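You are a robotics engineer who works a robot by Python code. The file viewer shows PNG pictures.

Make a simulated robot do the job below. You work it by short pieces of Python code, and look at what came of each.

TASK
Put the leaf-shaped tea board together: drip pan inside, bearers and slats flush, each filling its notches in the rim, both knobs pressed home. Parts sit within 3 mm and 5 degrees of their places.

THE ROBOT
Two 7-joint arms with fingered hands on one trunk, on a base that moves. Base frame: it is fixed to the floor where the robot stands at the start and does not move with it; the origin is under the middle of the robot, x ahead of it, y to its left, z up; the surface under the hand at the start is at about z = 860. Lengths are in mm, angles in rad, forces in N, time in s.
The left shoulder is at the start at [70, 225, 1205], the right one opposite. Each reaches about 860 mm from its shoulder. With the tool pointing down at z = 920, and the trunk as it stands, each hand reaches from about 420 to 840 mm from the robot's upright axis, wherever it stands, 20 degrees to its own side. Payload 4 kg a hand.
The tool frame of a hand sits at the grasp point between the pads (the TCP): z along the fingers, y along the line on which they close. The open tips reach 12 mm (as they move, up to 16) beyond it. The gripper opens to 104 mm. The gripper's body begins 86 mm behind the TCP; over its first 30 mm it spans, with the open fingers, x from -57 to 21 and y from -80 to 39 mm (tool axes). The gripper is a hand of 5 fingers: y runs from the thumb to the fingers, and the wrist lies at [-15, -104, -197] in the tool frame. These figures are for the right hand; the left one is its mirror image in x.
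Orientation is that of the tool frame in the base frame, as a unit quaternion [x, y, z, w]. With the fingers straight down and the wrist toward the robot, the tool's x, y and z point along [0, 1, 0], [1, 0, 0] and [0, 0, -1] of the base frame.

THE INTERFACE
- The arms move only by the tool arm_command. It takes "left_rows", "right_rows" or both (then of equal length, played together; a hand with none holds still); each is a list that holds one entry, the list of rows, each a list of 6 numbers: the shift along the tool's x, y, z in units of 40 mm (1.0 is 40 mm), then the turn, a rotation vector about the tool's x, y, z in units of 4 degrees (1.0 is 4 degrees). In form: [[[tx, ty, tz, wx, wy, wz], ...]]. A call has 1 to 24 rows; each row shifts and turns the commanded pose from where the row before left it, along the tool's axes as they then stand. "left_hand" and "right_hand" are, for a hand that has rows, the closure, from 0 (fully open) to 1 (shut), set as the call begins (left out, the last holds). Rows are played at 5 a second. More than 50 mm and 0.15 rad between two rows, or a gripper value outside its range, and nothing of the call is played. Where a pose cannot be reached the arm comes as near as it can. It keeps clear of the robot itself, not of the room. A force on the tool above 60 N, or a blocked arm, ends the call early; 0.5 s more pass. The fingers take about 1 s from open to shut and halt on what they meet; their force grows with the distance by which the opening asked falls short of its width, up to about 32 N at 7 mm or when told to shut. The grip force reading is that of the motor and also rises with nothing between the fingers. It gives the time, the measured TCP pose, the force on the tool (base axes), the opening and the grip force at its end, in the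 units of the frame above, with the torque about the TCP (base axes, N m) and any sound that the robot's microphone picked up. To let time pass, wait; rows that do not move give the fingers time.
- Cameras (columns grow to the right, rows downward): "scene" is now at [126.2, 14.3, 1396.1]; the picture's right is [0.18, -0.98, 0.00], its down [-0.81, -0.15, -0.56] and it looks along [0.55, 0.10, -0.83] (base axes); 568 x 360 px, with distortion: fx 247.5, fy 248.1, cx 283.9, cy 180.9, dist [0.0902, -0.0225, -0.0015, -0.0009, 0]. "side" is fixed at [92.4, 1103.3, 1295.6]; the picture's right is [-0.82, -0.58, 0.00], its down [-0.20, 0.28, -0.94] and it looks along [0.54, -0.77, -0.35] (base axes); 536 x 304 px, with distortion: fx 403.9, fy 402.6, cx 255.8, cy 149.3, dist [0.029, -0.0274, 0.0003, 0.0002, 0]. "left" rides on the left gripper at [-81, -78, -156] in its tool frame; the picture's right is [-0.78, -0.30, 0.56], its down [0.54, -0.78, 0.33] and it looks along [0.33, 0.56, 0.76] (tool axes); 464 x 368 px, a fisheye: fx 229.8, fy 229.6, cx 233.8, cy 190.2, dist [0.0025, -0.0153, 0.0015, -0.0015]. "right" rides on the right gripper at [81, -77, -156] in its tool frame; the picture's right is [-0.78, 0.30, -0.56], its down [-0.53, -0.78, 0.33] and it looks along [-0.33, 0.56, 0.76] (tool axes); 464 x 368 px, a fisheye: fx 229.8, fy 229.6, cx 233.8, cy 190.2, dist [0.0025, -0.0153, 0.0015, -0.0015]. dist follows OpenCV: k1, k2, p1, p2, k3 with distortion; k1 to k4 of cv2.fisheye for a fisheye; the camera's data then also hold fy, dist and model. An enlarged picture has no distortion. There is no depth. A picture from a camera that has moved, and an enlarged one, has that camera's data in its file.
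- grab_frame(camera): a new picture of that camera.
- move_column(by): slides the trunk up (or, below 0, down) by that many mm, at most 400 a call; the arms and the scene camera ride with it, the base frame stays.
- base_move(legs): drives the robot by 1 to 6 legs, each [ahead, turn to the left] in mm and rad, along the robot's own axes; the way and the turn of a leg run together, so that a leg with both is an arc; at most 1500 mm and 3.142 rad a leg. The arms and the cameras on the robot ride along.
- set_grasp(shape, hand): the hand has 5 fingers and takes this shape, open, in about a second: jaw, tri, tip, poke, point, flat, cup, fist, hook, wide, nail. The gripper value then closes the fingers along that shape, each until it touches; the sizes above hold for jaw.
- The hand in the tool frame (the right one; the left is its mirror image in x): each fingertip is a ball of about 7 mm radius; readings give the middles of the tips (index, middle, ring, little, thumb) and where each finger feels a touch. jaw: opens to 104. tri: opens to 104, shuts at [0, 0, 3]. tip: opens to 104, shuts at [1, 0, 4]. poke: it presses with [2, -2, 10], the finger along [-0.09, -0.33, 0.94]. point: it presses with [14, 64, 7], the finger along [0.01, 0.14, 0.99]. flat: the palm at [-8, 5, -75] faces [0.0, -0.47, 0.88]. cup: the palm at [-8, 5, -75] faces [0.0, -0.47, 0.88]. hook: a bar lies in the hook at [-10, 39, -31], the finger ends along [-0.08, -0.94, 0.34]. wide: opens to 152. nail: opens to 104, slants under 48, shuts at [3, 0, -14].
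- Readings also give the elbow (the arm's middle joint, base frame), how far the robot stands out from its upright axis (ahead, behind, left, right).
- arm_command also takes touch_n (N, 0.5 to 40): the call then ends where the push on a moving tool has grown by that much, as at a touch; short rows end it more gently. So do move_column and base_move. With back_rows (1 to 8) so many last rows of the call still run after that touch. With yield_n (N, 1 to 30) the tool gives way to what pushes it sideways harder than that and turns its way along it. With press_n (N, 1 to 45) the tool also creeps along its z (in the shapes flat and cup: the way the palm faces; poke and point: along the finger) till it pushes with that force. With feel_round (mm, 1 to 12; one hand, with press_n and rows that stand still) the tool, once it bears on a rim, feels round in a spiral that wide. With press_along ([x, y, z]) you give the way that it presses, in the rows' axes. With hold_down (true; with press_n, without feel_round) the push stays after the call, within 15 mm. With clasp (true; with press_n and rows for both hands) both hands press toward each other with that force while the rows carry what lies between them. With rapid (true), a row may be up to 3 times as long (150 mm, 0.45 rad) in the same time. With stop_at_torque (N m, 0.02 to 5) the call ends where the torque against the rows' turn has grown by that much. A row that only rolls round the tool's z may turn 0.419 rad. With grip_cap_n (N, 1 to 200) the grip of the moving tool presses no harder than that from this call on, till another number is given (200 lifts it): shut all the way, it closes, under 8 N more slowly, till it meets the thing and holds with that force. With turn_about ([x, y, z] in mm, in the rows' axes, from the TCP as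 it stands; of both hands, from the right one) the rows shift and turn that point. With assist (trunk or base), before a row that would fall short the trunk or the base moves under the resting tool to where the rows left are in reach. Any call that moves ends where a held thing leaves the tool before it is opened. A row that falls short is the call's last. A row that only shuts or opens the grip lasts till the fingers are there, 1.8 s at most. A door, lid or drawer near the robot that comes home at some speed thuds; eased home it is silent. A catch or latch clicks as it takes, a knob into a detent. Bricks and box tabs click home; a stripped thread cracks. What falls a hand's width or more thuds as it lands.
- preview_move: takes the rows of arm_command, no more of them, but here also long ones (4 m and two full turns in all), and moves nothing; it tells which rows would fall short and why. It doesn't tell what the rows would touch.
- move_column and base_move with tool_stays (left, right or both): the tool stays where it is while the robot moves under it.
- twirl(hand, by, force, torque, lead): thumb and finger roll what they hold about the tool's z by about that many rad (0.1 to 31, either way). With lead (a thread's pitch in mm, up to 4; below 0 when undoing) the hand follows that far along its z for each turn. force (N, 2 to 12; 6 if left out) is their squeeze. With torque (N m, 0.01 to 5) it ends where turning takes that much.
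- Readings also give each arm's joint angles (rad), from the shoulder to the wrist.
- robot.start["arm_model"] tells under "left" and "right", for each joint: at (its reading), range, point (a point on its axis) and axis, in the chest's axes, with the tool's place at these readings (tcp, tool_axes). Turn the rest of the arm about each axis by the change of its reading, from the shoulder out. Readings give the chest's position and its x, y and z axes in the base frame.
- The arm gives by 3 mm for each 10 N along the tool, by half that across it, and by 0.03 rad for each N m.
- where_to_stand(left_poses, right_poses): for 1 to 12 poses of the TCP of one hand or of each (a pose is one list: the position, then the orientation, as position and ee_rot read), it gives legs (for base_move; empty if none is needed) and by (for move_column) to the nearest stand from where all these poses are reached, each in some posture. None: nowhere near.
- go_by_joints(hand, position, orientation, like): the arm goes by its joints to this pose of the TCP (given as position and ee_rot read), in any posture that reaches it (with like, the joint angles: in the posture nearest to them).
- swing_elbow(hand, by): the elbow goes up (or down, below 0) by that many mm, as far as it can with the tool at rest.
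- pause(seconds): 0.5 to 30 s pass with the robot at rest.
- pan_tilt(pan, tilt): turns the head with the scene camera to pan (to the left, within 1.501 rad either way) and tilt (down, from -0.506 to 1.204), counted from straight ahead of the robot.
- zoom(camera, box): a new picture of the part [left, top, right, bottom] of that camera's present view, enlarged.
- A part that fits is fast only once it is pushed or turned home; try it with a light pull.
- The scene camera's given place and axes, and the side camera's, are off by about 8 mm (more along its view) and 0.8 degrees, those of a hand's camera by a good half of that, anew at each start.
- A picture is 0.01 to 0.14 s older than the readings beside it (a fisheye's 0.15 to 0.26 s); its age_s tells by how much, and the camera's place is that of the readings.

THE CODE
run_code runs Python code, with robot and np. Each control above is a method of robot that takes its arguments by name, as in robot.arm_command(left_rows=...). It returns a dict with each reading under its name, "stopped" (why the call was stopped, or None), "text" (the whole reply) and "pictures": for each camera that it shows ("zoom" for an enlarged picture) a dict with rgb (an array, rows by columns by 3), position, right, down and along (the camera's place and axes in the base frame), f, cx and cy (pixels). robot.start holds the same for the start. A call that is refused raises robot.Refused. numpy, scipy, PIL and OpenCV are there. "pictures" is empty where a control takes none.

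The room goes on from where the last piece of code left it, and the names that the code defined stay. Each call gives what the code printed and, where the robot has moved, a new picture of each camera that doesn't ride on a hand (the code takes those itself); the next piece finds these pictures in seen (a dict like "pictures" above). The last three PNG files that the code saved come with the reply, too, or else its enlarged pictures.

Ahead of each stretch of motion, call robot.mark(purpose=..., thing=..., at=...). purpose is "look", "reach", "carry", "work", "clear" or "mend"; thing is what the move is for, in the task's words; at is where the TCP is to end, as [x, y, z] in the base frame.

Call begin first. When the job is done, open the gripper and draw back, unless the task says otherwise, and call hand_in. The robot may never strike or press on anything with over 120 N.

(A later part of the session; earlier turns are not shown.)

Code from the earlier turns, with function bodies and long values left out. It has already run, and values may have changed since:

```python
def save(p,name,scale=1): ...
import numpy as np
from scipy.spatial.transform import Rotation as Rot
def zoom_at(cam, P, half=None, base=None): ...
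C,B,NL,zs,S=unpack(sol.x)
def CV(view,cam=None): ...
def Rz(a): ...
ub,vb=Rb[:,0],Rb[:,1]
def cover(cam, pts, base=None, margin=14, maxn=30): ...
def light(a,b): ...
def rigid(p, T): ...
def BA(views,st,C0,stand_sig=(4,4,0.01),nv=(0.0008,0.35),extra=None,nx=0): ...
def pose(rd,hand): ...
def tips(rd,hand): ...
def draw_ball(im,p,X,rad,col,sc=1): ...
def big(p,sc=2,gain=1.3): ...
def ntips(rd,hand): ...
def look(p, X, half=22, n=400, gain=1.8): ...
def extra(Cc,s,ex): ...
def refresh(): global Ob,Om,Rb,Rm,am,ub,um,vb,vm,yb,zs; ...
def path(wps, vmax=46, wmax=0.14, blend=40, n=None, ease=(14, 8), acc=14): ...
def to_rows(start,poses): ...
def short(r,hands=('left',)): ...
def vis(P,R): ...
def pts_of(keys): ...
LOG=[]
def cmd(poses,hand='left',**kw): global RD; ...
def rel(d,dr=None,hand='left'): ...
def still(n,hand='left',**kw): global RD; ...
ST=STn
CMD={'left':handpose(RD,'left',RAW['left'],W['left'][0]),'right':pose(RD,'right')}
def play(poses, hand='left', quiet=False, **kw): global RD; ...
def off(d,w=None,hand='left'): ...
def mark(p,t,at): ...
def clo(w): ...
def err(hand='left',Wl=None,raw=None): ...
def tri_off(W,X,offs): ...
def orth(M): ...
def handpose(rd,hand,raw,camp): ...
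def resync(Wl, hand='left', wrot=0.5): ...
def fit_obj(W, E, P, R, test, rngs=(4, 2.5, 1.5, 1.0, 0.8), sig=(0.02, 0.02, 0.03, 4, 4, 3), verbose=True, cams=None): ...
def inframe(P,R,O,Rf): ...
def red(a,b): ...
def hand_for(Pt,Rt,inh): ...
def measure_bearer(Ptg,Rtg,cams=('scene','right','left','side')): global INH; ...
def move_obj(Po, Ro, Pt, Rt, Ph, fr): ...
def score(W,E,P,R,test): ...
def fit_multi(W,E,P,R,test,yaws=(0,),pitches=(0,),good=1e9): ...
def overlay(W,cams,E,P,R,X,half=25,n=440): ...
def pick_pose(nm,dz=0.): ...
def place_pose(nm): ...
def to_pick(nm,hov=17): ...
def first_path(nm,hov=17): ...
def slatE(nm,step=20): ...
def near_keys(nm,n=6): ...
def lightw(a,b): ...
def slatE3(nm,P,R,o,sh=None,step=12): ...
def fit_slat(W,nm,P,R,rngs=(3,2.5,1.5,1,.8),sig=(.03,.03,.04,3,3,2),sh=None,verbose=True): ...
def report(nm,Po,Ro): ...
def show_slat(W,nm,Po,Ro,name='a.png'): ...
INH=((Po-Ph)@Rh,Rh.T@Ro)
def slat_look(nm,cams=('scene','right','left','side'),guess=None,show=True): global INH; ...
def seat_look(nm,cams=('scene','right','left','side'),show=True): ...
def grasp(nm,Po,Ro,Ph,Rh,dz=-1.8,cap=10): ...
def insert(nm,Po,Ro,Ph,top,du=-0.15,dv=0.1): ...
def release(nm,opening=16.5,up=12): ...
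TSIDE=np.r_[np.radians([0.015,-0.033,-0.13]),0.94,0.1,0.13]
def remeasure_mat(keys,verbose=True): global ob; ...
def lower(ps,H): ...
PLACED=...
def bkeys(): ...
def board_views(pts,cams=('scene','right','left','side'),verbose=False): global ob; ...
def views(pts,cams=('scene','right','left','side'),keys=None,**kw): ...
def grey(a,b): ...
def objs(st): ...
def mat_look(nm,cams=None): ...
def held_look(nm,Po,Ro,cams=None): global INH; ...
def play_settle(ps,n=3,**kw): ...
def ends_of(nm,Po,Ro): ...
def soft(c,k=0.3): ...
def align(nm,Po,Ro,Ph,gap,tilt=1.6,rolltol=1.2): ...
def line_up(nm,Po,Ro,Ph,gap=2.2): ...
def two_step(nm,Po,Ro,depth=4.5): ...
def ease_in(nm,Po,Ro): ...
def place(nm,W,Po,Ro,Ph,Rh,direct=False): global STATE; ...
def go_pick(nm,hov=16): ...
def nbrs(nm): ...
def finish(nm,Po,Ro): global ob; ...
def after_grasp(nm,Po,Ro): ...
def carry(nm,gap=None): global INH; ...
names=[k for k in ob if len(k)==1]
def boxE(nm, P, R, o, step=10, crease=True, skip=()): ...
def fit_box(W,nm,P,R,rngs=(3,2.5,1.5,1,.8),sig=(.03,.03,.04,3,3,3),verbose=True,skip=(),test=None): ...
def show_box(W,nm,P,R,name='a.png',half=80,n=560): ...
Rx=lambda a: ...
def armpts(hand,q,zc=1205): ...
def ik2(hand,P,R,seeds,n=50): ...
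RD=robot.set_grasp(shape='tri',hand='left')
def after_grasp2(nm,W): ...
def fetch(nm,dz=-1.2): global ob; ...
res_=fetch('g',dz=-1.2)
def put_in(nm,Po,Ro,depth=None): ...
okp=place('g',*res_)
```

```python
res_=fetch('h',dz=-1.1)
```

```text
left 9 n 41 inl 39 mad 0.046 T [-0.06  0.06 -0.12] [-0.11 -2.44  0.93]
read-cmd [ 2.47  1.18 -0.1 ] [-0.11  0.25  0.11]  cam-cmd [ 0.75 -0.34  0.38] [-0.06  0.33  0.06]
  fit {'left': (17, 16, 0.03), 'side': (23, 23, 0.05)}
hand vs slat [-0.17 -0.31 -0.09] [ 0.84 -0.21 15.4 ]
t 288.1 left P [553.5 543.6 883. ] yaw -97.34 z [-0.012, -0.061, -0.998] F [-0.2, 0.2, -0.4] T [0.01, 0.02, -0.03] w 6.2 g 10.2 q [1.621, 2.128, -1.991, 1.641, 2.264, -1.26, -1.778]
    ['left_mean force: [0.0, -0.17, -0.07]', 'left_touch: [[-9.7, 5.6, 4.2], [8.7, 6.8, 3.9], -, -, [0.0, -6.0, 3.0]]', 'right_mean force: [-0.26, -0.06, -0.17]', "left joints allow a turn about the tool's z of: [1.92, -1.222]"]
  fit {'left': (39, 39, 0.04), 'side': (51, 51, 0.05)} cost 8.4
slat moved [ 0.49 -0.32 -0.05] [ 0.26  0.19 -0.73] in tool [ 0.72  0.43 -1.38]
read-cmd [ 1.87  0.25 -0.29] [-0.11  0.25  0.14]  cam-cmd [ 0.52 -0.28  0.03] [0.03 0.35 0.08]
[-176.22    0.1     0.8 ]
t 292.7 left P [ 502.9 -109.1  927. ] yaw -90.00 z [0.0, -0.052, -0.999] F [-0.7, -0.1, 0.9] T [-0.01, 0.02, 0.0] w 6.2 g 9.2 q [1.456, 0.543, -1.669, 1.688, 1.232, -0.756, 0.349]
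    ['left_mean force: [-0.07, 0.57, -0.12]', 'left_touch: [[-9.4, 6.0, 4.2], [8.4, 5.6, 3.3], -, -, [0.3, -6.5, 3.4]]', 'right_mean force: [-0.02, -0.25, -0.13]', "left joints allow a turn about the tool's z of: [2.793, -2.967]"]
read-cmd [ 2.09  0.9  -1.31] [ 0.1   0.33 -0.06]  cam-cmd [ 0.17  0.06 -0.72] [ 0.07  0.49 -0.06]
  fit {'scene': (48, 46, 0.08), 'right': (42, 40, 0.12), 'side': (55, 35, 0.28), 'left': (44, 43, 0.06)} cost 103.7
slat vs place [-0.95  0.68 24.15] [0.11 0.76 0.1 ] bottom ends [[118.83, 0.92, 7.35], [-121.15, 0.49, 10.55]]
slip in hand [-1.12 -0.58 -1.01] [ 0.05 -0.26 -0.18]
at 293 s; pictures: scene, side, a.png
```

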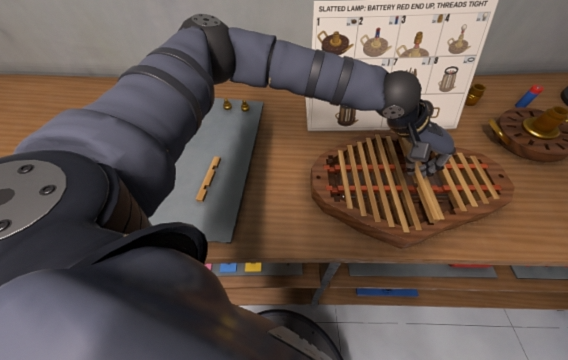

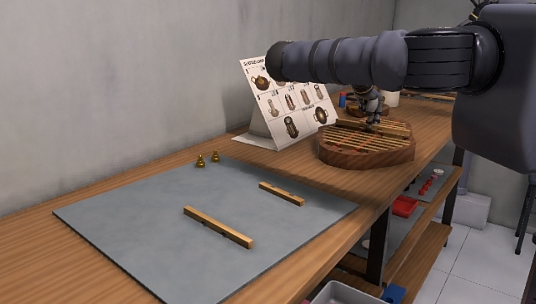

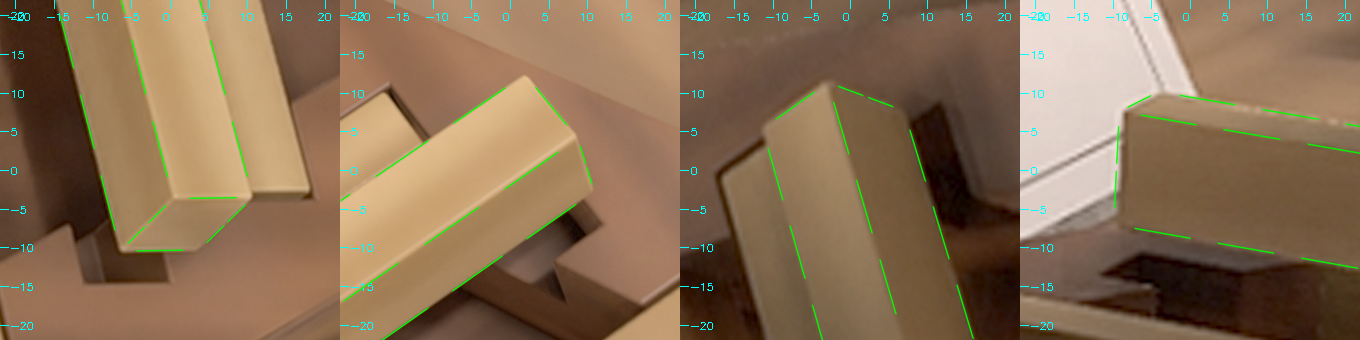

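```python
okp=place('h',*res_,direct=True); print(okp,list(PLACED))
```

```text
steps [[0.0, -0.67, -2.85], [0.0, -0.67, -6.35], [0.0, -0.67, -9.15], [1.16, -0.6, -9.35], [1.16, -0.6, -10.55], [1.16, -0.6, -11.95]]
t 294.5 left P [ 504.1 -111.1  918.1] yaw -90.00 z [0.0, -0.052, -0.999] F [-0.1, -0.2, 0.9] T [0.07, 0.01, 0.0] w 6.1 g 9.7 q [1.454, 0.534, -1.693, 1.672, 1.227, -0.731, 0.351]
STOPPED: stopped in row 6 (left hand): the force on the tool changed by as much as was asked; the commanded pose now lies on the row's line, as far along as the tool got
    ['left_touch: [[-8.5, 5.9, 4.0], [8.0, 4.9, 4.0], -, -, [0.3, -5.6, 2.4]]', "left joints allow a turn about the tool's z of: [2.793, -2.967]", "stopped in row 6 (left hand): the force on the tool changed by as much as was asked; the commanded pose now lies on the row's line, as far along as the tool got"]
read-cmd [ 2.09  0.9  -1.31] [ 0.1   0.33 -0.06]  cam-cmd [-0.38  0.21 -0.37] [ 0.1   0.5  -0.06]
  fit {'scene': (49, 47, 0.1), 'right': (39, 38, 0.09), 'side': (59, 49, 0.18), 'left': (47, 45, 0.07)} cost 84.4
slat vs place [-0.11 -0.83 16.04] [0.35 0.06 1.5 ] bottom ends [[119.84, 2.41, 0.73], [-120.08, -3.89, 0.95]]
slip in hand [ 0.17 -0.3  -0.46] [ 0.21  0.79 -1.36]
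CHECK entry
False ['j', 'k', 'l', 'm', 'n', 'a', 'b', 'd', 'e', 'f', 'g']
at 294 s; pictures: scene, side, a.png
```

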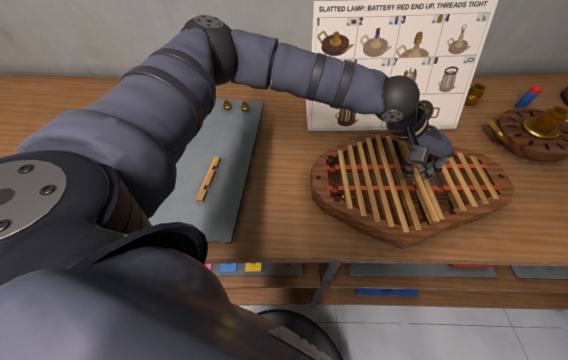

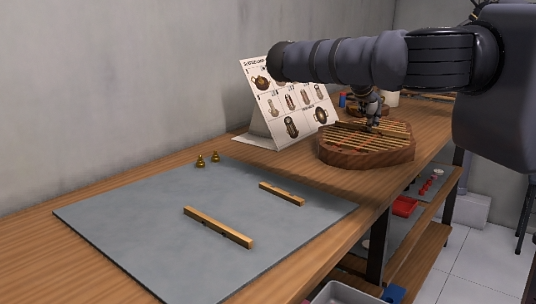

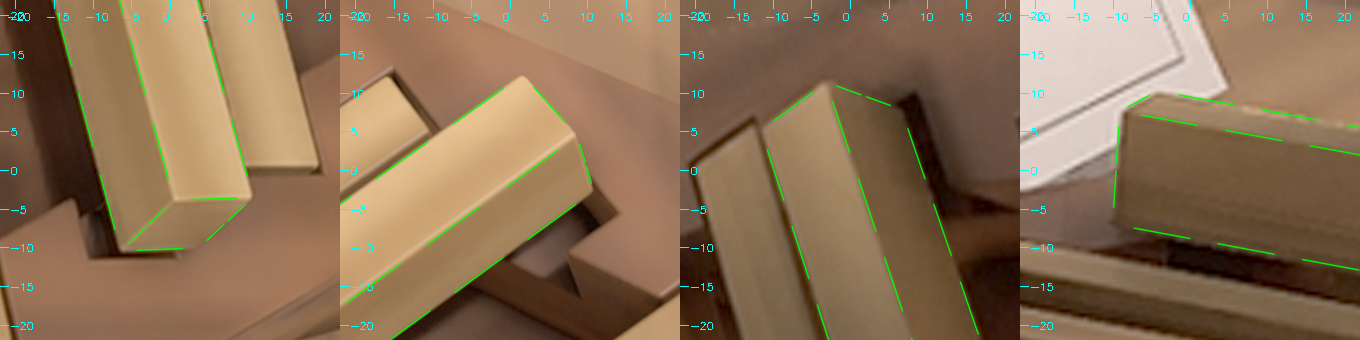

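```python
W,Po,Ro,Ph,Rh=STATE
mark('mend','slat',Ph+[0,0,3])
res_=line_up('h',Po,Ro,Ph,gap=1.8)
```

```text
read-cmd [ 3.72  2.75 -0.87] [0.22 0.26 0.05]  cam-cmd [ 0.66  1.33 -0.97] [ 0.12  0.28 -0.02]
  fit {'scene': (49, 49, 0.04), 'right': (39, 33, 0.09), 'side': (59, 46, 0.16), 'left': (46, 43, 0.04)} cost 84.1
slat vs place [ 1.2   1.14 17.59] [-0.55  1.29 -0.66] bottom ends [[120.81, -0.39, -0.31], [-119.11, 2.38, 5.09]]
slip in hand [ 0.38 -0.12  0.41] [-0.9  -0.78  0.66]
at 296 s; pictures: scene, side, a.png
```

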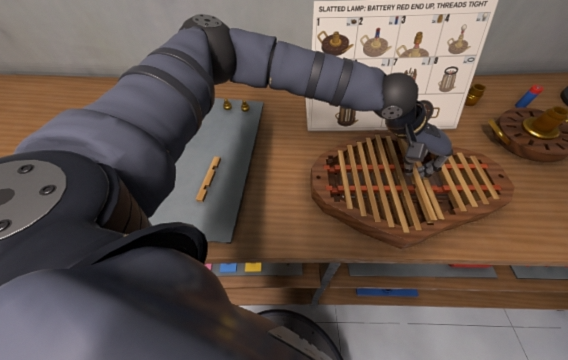

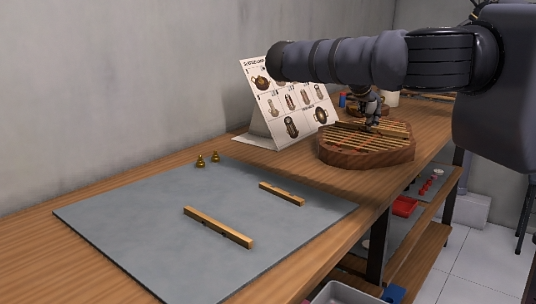

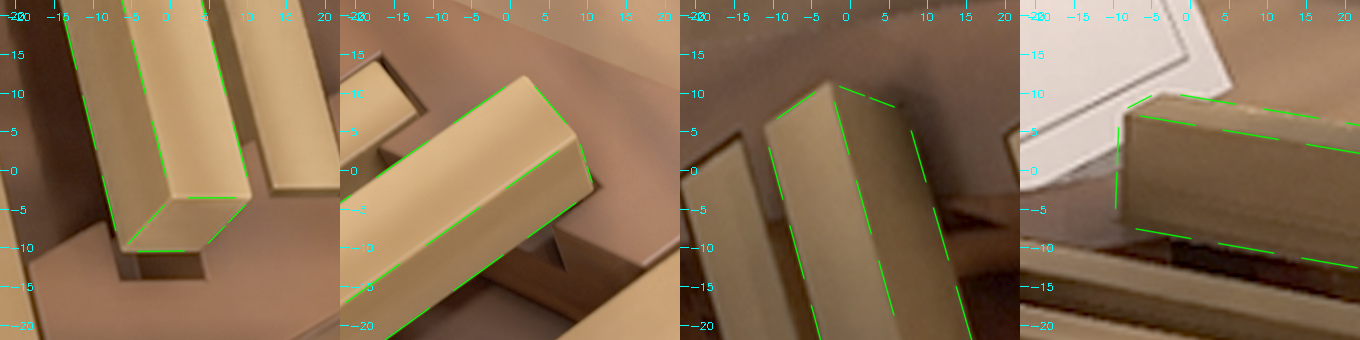

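```python
W,Po,Ro,Ph,Rh=res_
mark('carry','slat',Ph-[0,0,6])
Ptg,Rtg=place_pose('h'); wz=np.array([0,0,np.radians(0.45)])
ps=[off(Rtg@[-0.4,0,-0.8]),off(Rtg@[-0.5,0,-1.5]),off(Rtg@[-0.6,-0.5,-1.7],wz*.5),off(Rtg@[-0.7,-0.9,-1.8],wz)]
r=play(ps+[ps[-1]]*4,touch_n=3,quiet=True)
if r['stopped']: short(r)
res_=slat_look('h')
```

```text
read-cmd [ 2.74  3.63 -1.17] [ 0.1   0.28 -0.06]  cam-cmd [ 0.55  1.78 -0.49] [ 0.11  0.26 -0.01]
  fit {'scene': (46, 46, 0.05), 'right': (38, 37, 0.09), 'side': (60, 45, 0.18), 'left': (43, 42, 0.03)} cost 76.6
slat vs place [ 0.32  0.61 16.08] [-0.4   0.05 -1.91] bottom ends [[120.24, -3.5, 0.8], [-119.63, 4.5, 0.96]]
slip in hand [-0.05  0.07  0.19] [0.15 1.14 1.77]
at 298 s; pictures: scene, side, a.png
```

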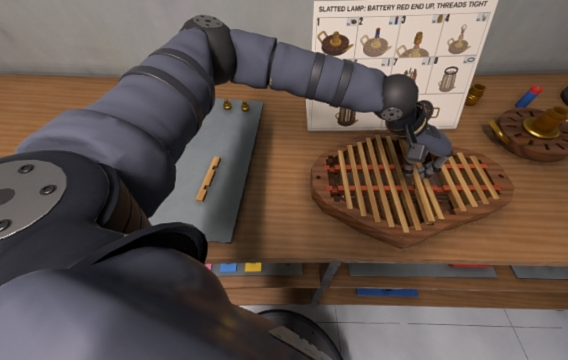

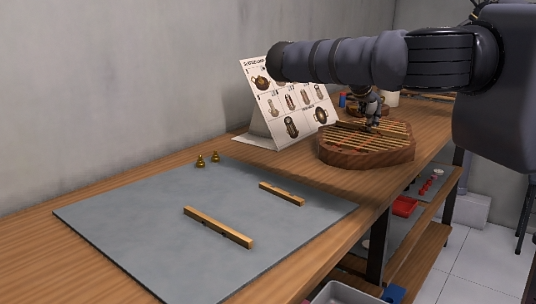

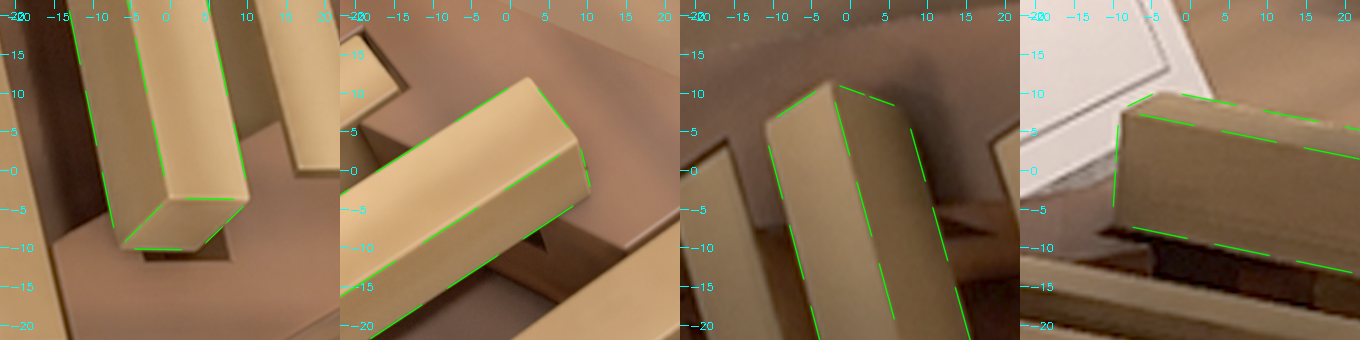

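```python
for r in LOG[-7:]:
    tc=[l for l in r['text'].split('\n') if l.startswith('left_touch') or l.startswith('left_mean')]
    print(r['clock'],np.round(r['left_position'],1),r['left_grip_width'],r['left_gripper_force'],np.array(r['left_fingertips'])[[0,1,4]].tolist(),tc,r['left_ft_torque'])
W,Po,Ro,Ph,Rh=res_
print(INH[0],np.degrees(Rot.from_matrix(INH[1]).as_euler('xyz')))
save(np.hstack([look(W[c],Po-[0,0,3],half=35,n=450)[0] for c in ('scene','right','left')]),'a.png')
```

```text
285.1 [554.9 544.2 899.7] 15.1 0.1 [[-9.5, 16.3, 4.0], [8.3, 16.5, 3.9], [0.1, -15.2, 2.9]] ['left_mean force: [-0.18, -0.12, 0.12]'] [0.01, 0.03, -0.02]
286.6 [553.5 543.4 883.2] 15.1 0.1 [[-9.5, 16.3, 4.0], [8.3, 16.5, 3.9], [0.1, -15.2, 2.9]] [] [0.0, -0.01, 0.02]
288.1 [553.5 543.6 883. ] 6.2 10.2 [[-9.5, 11.1, 4.0], [7.7, 11.0, 4.2], [0.1, -11.4, 3.7]] ['left_mean force: [0.0, -0.17, -0.07]', 'left_touch: [[-9.7, 5.6, 4.2], [8.7, 6.8, 3.9], -, -, [0.0, -6.0, 3.0]]'] [0.01, 0.02, -0.03]
292.7 [ 502.9 -109.1  927. ] 6.2 9.2 [[-9.3, 10.0, 3.9], [7.7, 11.0, 4.2], [0.1, -11.4, 3.7]] ['left_mean force: [-0.07, 0.57, -0.12]', 'left_touch: [[-9.4, 6.0, 4.2], [8.4, 5.6, 3.3], -, -, [0.3, -6.5, 3.4]]'] [-0.01, 0.02, 0.0]
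294.5 [ 504.1 -111.1  918.1] 6.1 9.7 [[-7.6, 9.7, 3.9], [9.7, 9.3, 4.4], [0.1, -11.4, 3.7]] ['left_touch: [[-8.5, 5.9, 4.0], [8.0, 4.9, 4.0], -, -, [0.3, -5.6, 2.4]]'] [0.07, 0.01, 0.0]
295.9 [ 505.6 -108.5  921.1] 5.5 9.9 [[-7.6, 9.7, 3.9], [9.7, 9.3, 4.4], [0.4, -11.9, 3.5]] ['left_mean force: [0.27, -0.07, -0.47]', 'left_touch: [[-8.0, 4.7, 4.8], [9.1, 4.7, 3.4], -, -, [1.4, -7.3, 3.5]]'] [-0.01, -0.01, 0.0]
297.7 [ 503.9 -108.5  919. ] 4.5 9.7 [[-9.2, 9.8, 3.7], [9.0, 10.7, 3.9], [0.4, -11.9, 3.5]] ['left_mean force: [0.23, 0.05, -0.26]', 'left_touch: [[-8.2, 4.3, 4.0], [8.6, 6.3, 3.9], -, -, [1.2, -7.9, 3.8]]'] [0.02, 0.0, 0.0]
[ 0.6  -0.8  -2.25] [-177.4    0.5    2. ]
at 298 s; pictures: a.png
```

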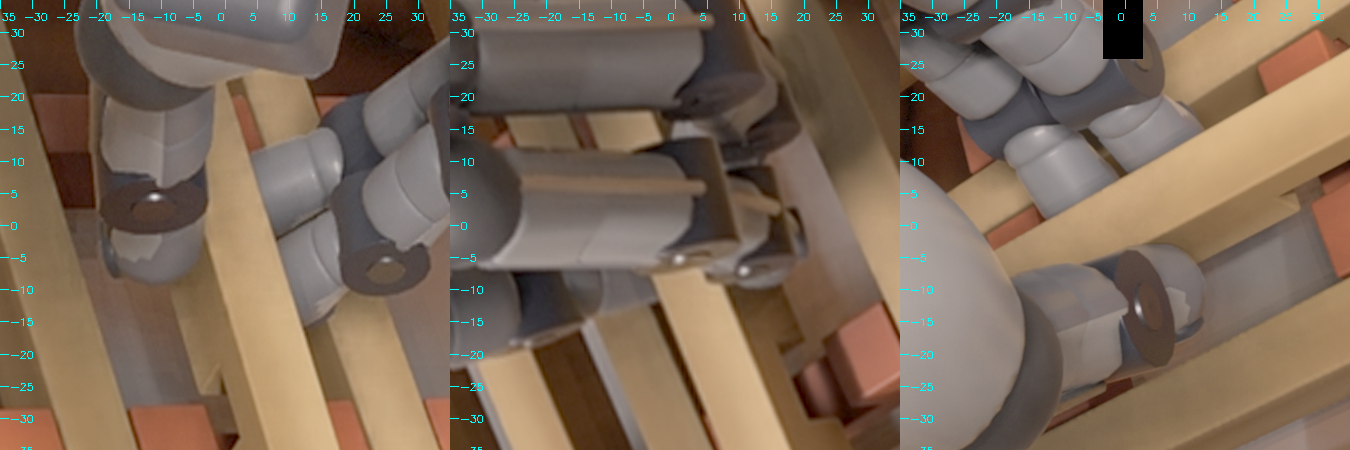

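```python
mark('mend','slat',Ph+[0,0,1])
def wv(p,y): return (Rot.from_rotvec([0,0,np.radians(y)])*Rot.from_rotvec(np.radians(p)*vb)).as_rotvec()
ps=[off(Rtg@[-0.3,-0.1,0.7],wv(0.9,0.2)),off(Rtg@[-0.5,-0.2,1.2],wv(1.7,0.6))]+[off(Rtg@[-0.5,-0.3,1.2],wv(1.7,y)) for y in (1.0,1.3,1.6,1.85,2.1)]
r=play(ps+[ps[-1]]*3,touch_n=4,quiet=True)
if r['stopped']: short(r)
res_=slat_look('h')
```

```text
read-cmd [ 1.14  2.72 -0.37] [0.23 0.36 0.08]  cam-cmd [ 0.77  1.16 -0.62] [0.19 0.28 0.07]
  fit {'scene': (51, 48, 0.11), 'right': (37, 36, 0.07), 'side': (55, 46, 0.13), 'left': (44, 44, 0.11)} cost 76.0
slat vs place [-0.26 -0.48 17.2 ] [0.26 1.75 0.38] bottom ends [[119.22, 0.39, -1.65], [-120.66, -1.21, 5.67]]
slip in hand [-0.35  0.18 -0.05] [ 0.63  0.04 -0.12]
at 300 s; pictures: scene, side, a.png
```

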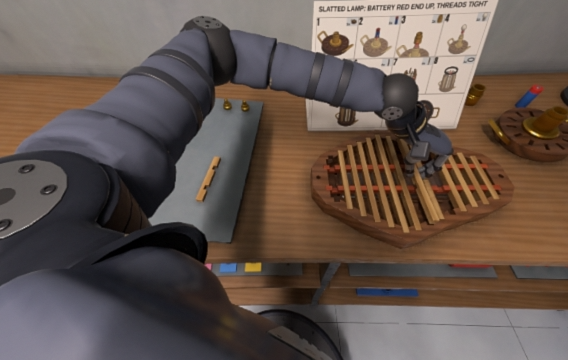

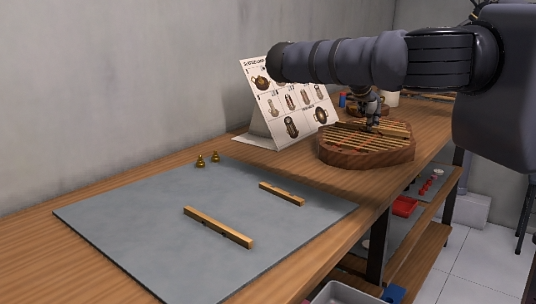

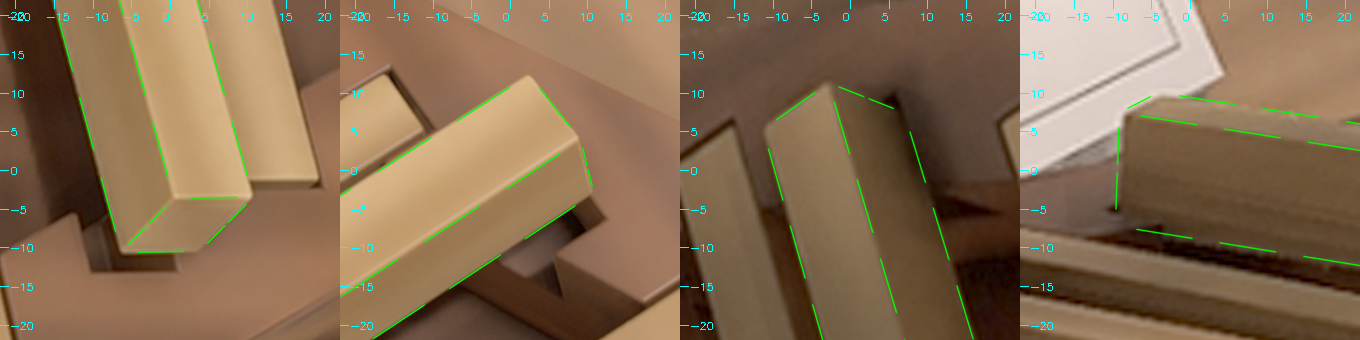

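```python
W,Po,Ro,Ph,Rh=res_
mark('carry','slat',Ph-[0,0,5])
ps=[off(Rtg@[0.2,0.15,-1.3]),off(Rtg@[0.45,0.4,-2.8]),off(Rtg@[0.5,0.45,-3.8]),off(Rtg@[0.5,0.45,-4.4],wv(-0.35,0)),off(Rtg@[0.5,0.45,-4.8],wv(-0.8,0)),off(Rtg@[0.5,0.45,-5.0],wv(-1.3,0))]
r=play(ps+[ps[-1]]*3,touch_n=4,quiet=True)
if r['stopped']: short(r)
res_=slat_look('h'); e=ends_of('h',*res_[1:3])
if e[:,2].max()<-1.0: okp=finish('h',*res_[1:3]); print(okp,list(PLACED))
```

```text
read-cmd [ 2.73  3.48 -1.67] [0.38 0.51 0.12]  cam-cmd [ 0.09  1.13 -0.6 ] [ 0.23  0.45 -0.01]
  fit {'scene': (40, 15, 0.42), 'right': (37, 36, 0.04), 'side': (50, 46, 0.13), 'left': (41, 38, 0.18)} cost 121.6
slat vs place [-0.38 -0.13 11.98] [-0.21  1.58  0.19] bottom ends [[119.15, 0.21, -6.52], [-120.75, -0.59, 0.09]]
slip in hand [0.11 0.05 0.26] [-0.47 -0.99  0.06]
at 302 s; pictures: scene, side, a.png
```

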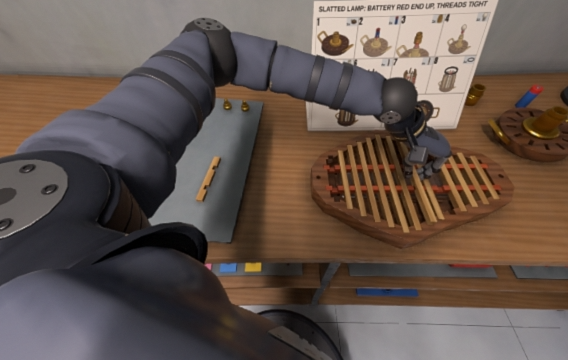

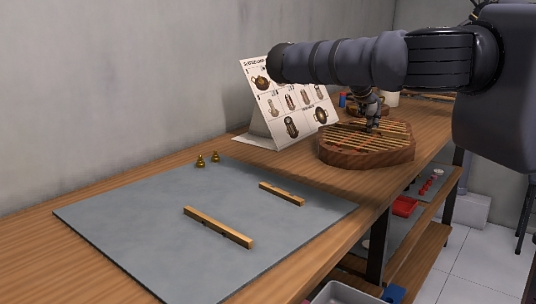

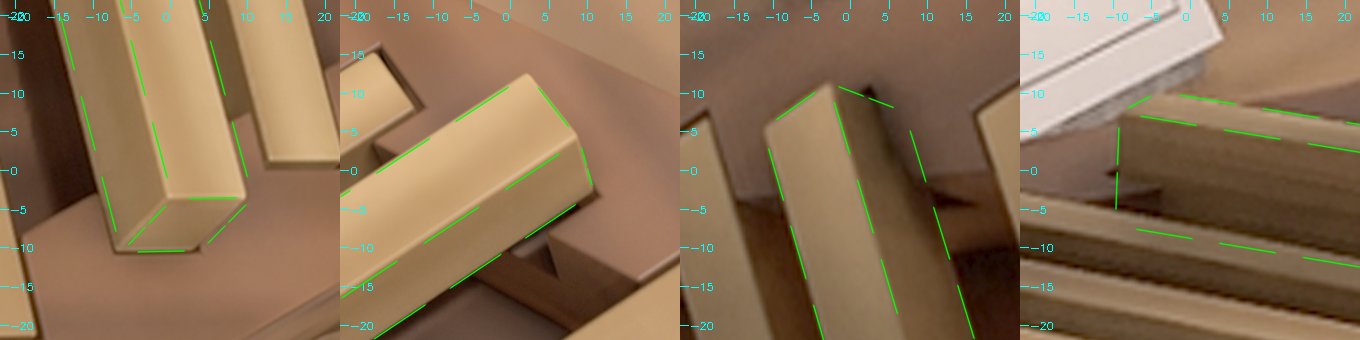

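```python
W,Po,Ro,Ph,Rh=res_
for cs in (('scene','right','side'),('left','right','side'),('scene','right','side','left')):
    W2={c:W[c] for c in cs}
    for yw in (0,-0.4):
        Q,Sx,n_=fit_slat(W2,'h',Po,Ro@Rz(np.radians(yw)),rngs=(2,1.5,1,.8),sh=15.9); report('h',Q,Sx)
Ptg,Rtg=place_pose('h')
save(np.hstack([look(W[c],Ptg-Rtg[:,0]*116,half=16,n=520)[0] for c in ('scene','left')]),'a.png')
```

```text
fit {'scene': (48, 45, 0.17), 'right': (37, 34, 0.07), 'side': (45, 37, 0.15)} cost 70.1
slat vs place [ 0.27  0.   11.88] [-0.06  1.47  0.05] bottom ends [[119.84, 0.09, -6.39], [-120.08, -0.12, -0.24]]
  fit {'scene': (48, 45, 0.17), 'right': (37, 34, 0.07), 'side': (45, 37, 0.15)} cost 70.1
slat vs place [ 0.27  0.   11.88] [-0.06  1.47  0.05] bottom ends [[119.84, 0.09, -6.39], [-120.08, -0.12, -0.24]]
  fit {'left': (41, 41, 0.09), 'right': (36, 35, 0.07), 'side': (48, 34, 0.24)} cost 72.9
slat vs place [-0.46 -0.23 12.07] [-0.44  1.62  0.25] bottom ends [[119.06, 0.18, -6.52], [-120.84, -0.86, 0.28]]
  fit {'left': (41, 41, 0.09), 'right': (36, 35, 0.07), 'side': (48, 34, 0.24)} cost 72.9
slat vs place [-0.46 -0.23 12.07] [-0.44  1.62  0.25] bottom ends [[119.06, 0.18, -6.52], [-120.84, -0.86, 0.28]]
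  fit {'scene': (46, 32, 0.24), 'right': (37, 36, 0.04), 'side': (48, 39, 0.11), 'left': (32, 16, 0.35)} cost 125.1
slat vs place [-0.28 -0.06 11.94] [-0.03  1.52  0.11] bottom ends [[119.27, 0.16, -6.45], [-120.64, -0.29, -0.07]]
  fit {'scene': (46, 32, 0.24), 'right': (37, 36, 0.04), 'side': (48, 39, 0.11), 'left': (31, 17, 0.34)} cost 122.5
slat vs place [-0.28 -0.05 11.93] [-0.04  1.52  0.11] bottom ends [[119.28, 0.16, -6.44], [-120.64, -0.28, -0.08]]
at 302 s; pictures: a.png
```

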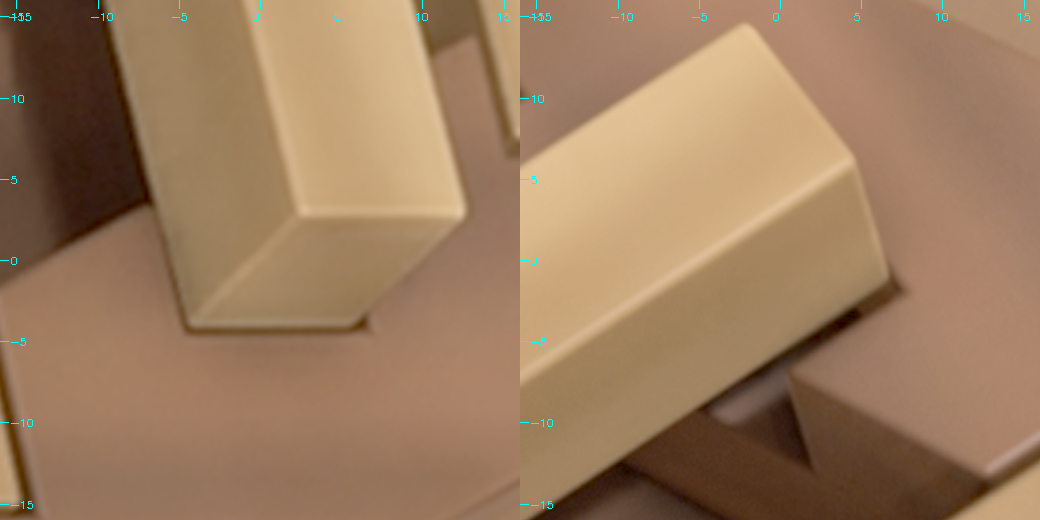

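```python
ps=[off([0,0,0],wv(-0.4,0)),off([0,0,0],wv(-0.8,0))]
r=play(ps+[ps[-1]]*3,touch_n=4,quiet=True)
if r['stopped']: short(r)
res_=slat_look('h'); e=ends_of('h',*res_[1:3])
if e[:,2].max()<-0.8: okp=finish('h',*res_[1:3]); print(okp,list(PLACED))
```

```text
read-cmd [ 3.23  3.18 -1.77] [ 0.29  0.51 -0.09]  cam-cmd [ 0.83  1.25 -1.04] [ 0.28  0.52 -0.04]
  fit {'scene': (44, 43, 0.07), 'right': (38, 36, 0.08), 'side': (47, 40, 0.11), 'left': (41, 41, 0.04)} cost 56.8
slat vs place [ 0.4  -0.02 11.87] [0.47 0.78 0.12] bottom ends [[120.18, 0.37, -4.97], [-119.8, -0.16, -1.69]]
slip in hand [ 0.06  0.04 -0.33] [0.62 0.09 0.04]
read-cmd [ 2.63  2.48 -0.97] [ 0.29  0.39 -0.09]  cam-cmd [ 0.32  0.92 -0.57] [ 0.26  0.44 -0.02]
seat h [131, 43, 64, 131] [0.18 0.12 0.14] [-0.33  0.   -0.03] top ends [[120.18, 0.05, 0.13], [-119.82, 0.19, 0.15]]
True ['j', 'k', 'l', 'm', 'n', 'a', 'b', 'd', 'e', 'f', 'g', 'h']
at 305 s; pictures: scene, side, a.png, b.png
```

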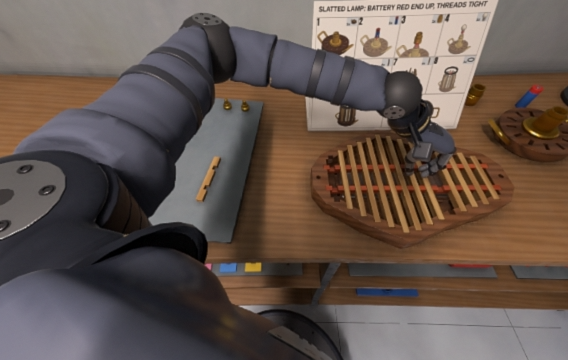

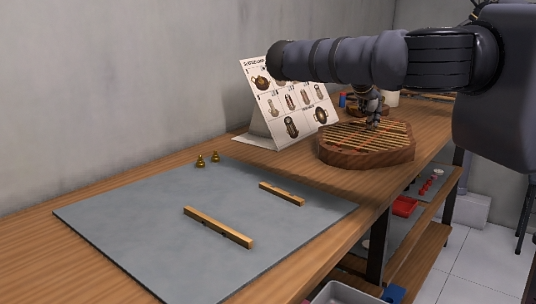

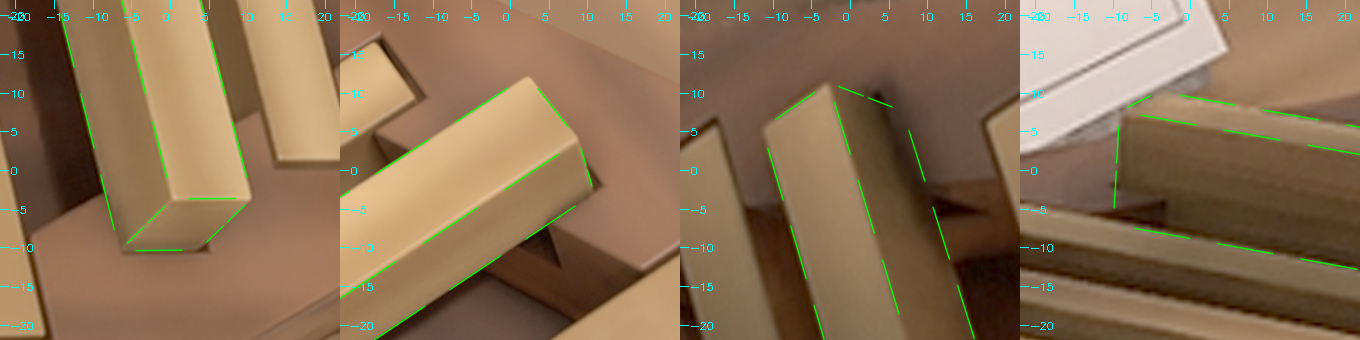

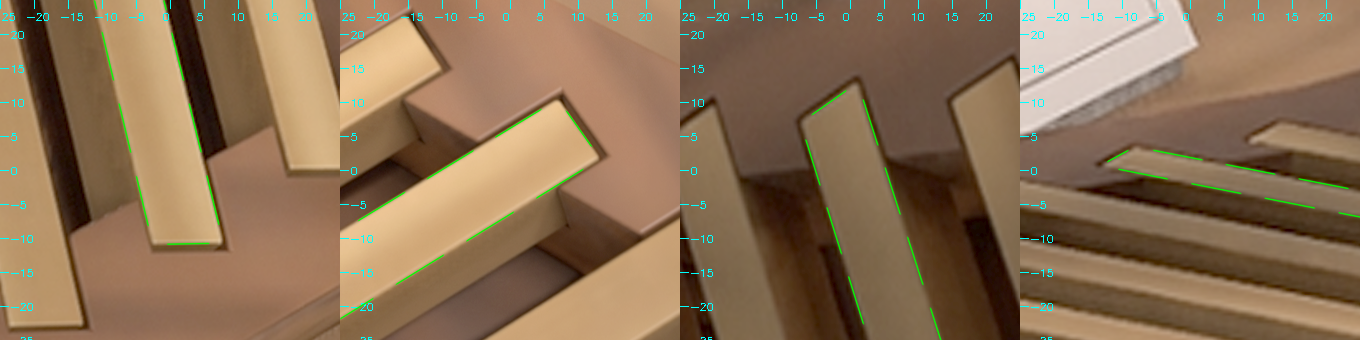

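```python
res_=fetch('i',dz=-1.1)
```

```text
left 8 n 30 inl 30 mad 0.026 T [ 0.19  0.03 -0.21] [ 0.63 -1.44  2.63]
read-cmd [1.19 3.   0.5 ] [0.01 0.22 0.13]  cam-cmd [0.86 2.92 2.42] [0.19 0.35 0.06]
  fit {'left': (12, 11, 0.02), 'side': (18, 18, 0.07)}
hand vs slat [ 0.09 -0.36 -0.06] [ 0.51  2.99 17.42]
t 311.1 left P [557.4 576.9 881.5] yaw -97.91 z [-0.014, -0.057, -0.998] F [0.5, 0.6, 0.1] T [0.0, -0.02, 0.0] w 16.9 g 0.1 q [1.604, 2.121, -1.977, 1.532, 2.297, -1.332, -1.868]
STOPPED: stopped in row 5 (left hand): the force on the tool changed by as much as was asked; the commanded pose now lies on the row's line, as far along as the tool got
    ["left joints allow a turn about the tool's z of: [1.745, -2.094]", "stopped in row 5 (left hand): the force on the tool changed by as much as was asked; the commanded pose now lies on the row's line, as far along as the tool got"]
at 311 s; pictures: scene, side, b.png
```

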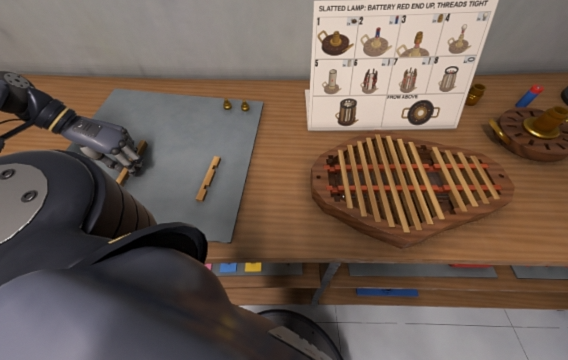

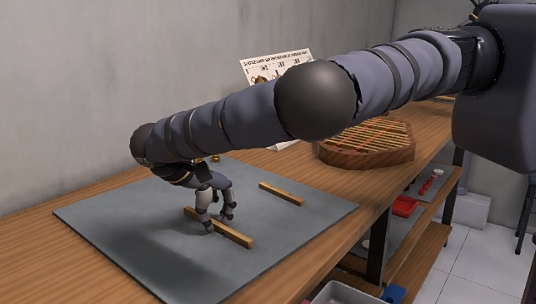

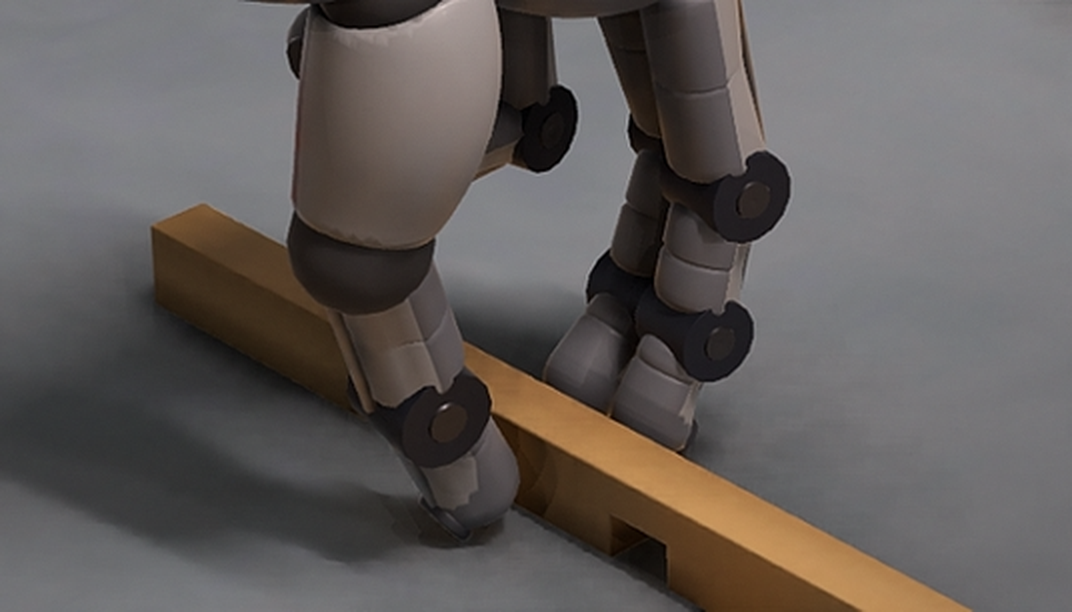

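```python
i_=names.index('i'); Po,Ro=np.r_[ST['S'][i_,:2],zs],Rz(ST['S'][i_,2])
r=play([off([0,0,1.7])]*3,left_hand=1.0,grip_cap_n=10)
W=held_look('i',Po,Ro); print(np.degrees(Rot.from_matrix(INH[1]).as_euler('xyz')))
save(zoom_at('side',Po,half=45),'a.png',2)
```

```text
t 312.2 left P [555.9 576.1 883.8] yaw -97.79 z [-0.014, -0.059, -0.998] F [0.5, -0.1, -0.5] T [0.0, 0.01, 0.01] w 9.0 g 10.4 q [1.6, 2.124, -1.972, 1.539, 2.295, -1.332, -1.864]
    ['left_mean force: [-0.22, -0.1, -0.16]', 'left_touch: [[-9.0, 7.1, 3.4], [9.1, 7.7, 2.6], -, -, [0.2, -4.6, 1.8]]', 'right_mean force: [0.05, -0.03, -0.05]', "left joints allow a turn about the tool's z of: [1.745, -2.094]"]
  fit {'left': (9, 5, 0.16), 'side': (13, 10, 0.1)} cost 23.5
slat moved [-1.26  0.74  1.79] [4.1  0.06 0.2 ] in tool [ 1.08  0.61 -3.19]
read-cmd [-0.31  2.2   1.1 ] [-0.11  0.24  0.24]  cam-cmd [-1.73  3.9   0.67] [-0.54  0.22  0.42]
[-172.      0.21    0.09]
at 312 s; pictures: scene, side, a.png
```

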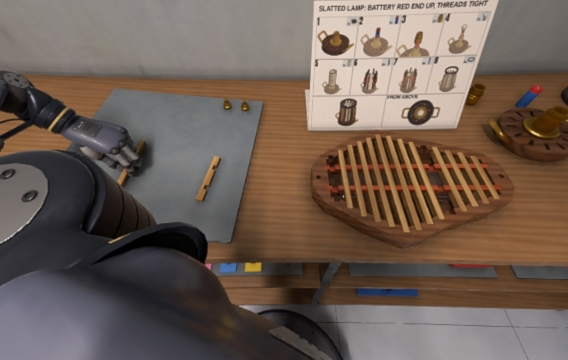

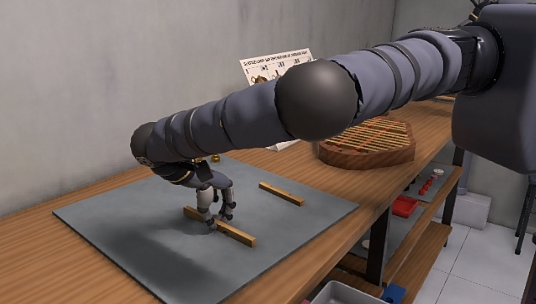

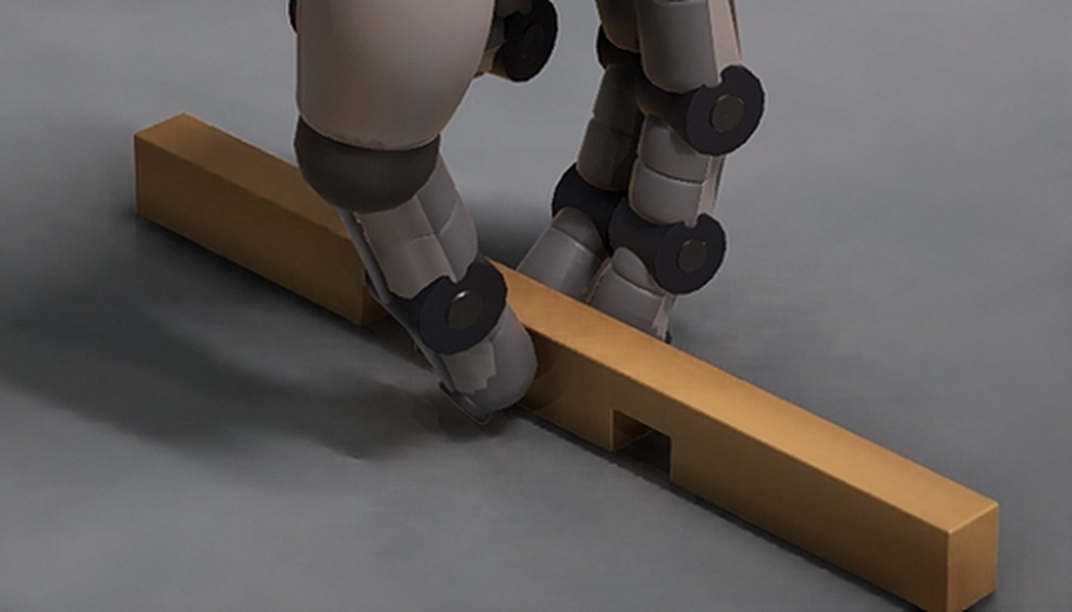

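```python
pts_=boxE('i',Po,Ro,np.array([92,1103,1295.]))[0]@Ro.T+Po; pts_=np.vstack([pts_,pts_+[0,-5,0]])
W={'side':[rigid(t,TSIDE) for t in CV(cover('side',pts_),'side')]}
W['left']=CV(cover('left',pts_),'left'); Ph,Rh=handpose(RD,'left',None,W['left'][0]); err('left',W['left'])
o=[fit_slat({'side':W['side']},'i',Po+Ro@[0,dv,0],Ro@Rz(np.radians(yw)),rngs=(4,3,2,1.2,.8),sig=(.05,.002,.03,2,3,.3),verbose=False) for dv in (0,-3) for yw in (-1.5,0,1.5)]
Q,Sx,n_=max(o,key=lambda t:t[2]); print(n_,inframe(Q,Sx,Po,Ro),(Q-Ph)@Rh,np.degrees(Rot.from_matrix(Rh.T@Sx).as_euler('xyz')))
o=[fit_slat({'left':W['left']},'i',Q+Sx@[du,dv,0],Sx,rngs=(4,3,2,1.2,.8),sig=(.01,.01,.01,3,3,2),verbose=False) for dv in (-2,0,2) for du in (-2,0,2)]
Q2,S2,n_=max(o,key=lambda t:t[2]); print(n_,inframe(Q2,S2,Q,Sx),(Q2-Ph)@Rh,np.degrees(Rot.from_matrix(Rh.T@S2).as_euler('xyz')))
save(np.hstack([overlay(W,['side'],slatE3('i',Q,Sx,W['side'][0]['position']),Q,Sx,[Q],half=100,n=600),overlay(W,['left'],slatE3('i',Q2,S2,W['left'][0]['position']),Q2,S2,[Q2],half=100,n=600)]),'a.png')
```

```text
read-cmd [-0.31  2.2   1.1 ] [-0.11  0.24  0.24]  cam-cmd [-1.99  2.64  1.2 ] [-0.13  0.19  0.44]
36 (array([ 0.66, -4.15,  0.2 ]), array([ 2.63, -0.01,  2.61])) [ 3.07  4.08 -0.87] [-173.9     0.5    -2.29]
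31 (array([-2.27,  3.08,  0.35]), array([-1.1 , -0.55,  0.36])) [ 0.68  1.15 -1.53] [-175.01    1.09   -2.59]
at 312 s; pictures: a.png
```

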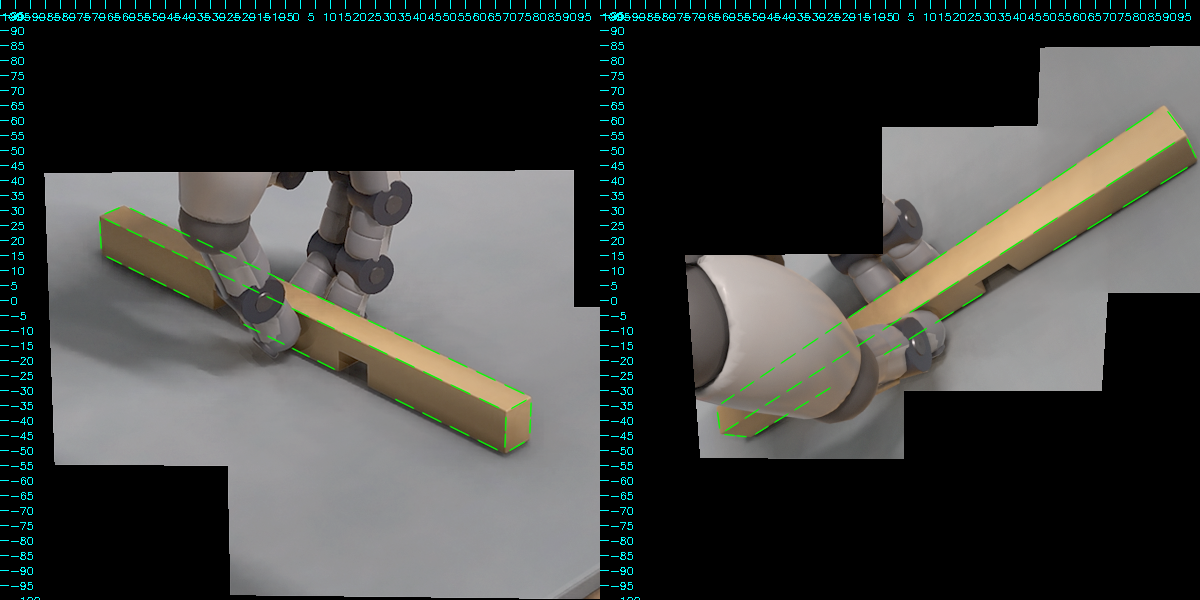

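```python
INH=(np.array([0.6,1.1,-1.5]),Rot.from_euler('xyz',np.radians([-174.6,0.7,-2.5])).as_matrix())
CMD['left']=(Q-Rh@INH[0],CMD['left'][1])
r=carry('i')
if not r['stopped']: res_=slat_look('i')
```

```text
t 317.2 left P [ 500.7 -158.3  928. ] yaw -93.32 z [-0.008, -0.084, -0.996] F [-0.2, 0.1, -0.6] T [0.0, -0.01, -0.01] w 7.7 g 9.7 q [1.449, 0.412, -1.648, 1.504, 1.344, -0.716, 0.19]
    ['left_mean force: [-0.14, -0.08, -0.42]', 'left_touch: [[-7.7, 5.6, 2.6], [8.2, 6.4, 4.6], -, -, [0.2, -5.9, 3.0]]', 'right_mean force: [0.0, -0.12, 0.31]', "left joints allow a turn about the tool's z of: [1.571, -2.793]"]
read-cmd [0.7 3.  0.7] [-0.08  0.22 -0.06]  cam-cmd [-0.54  1.35  0.87] [-0.1   0.33 -0.08]
  fit {'scene': (43, 40, 0.1), 'right': (31, 31, 0.12), 'side': (46, 39, 0.1), 'left': (33, 32, 0.08)} cost 64.2
slat vs place [-0.1   2.14 24.31] [-2.2   0.54 -2.12] bottom ends [[95.68, -2.0, 8.29], [-96.18, 5.12, 9.95]]
slip in hand [ 0.42 -0.78 -0.45] [-2.09 -0.3   2.03]
at 317 s; pictures: scene, side, a.png
```

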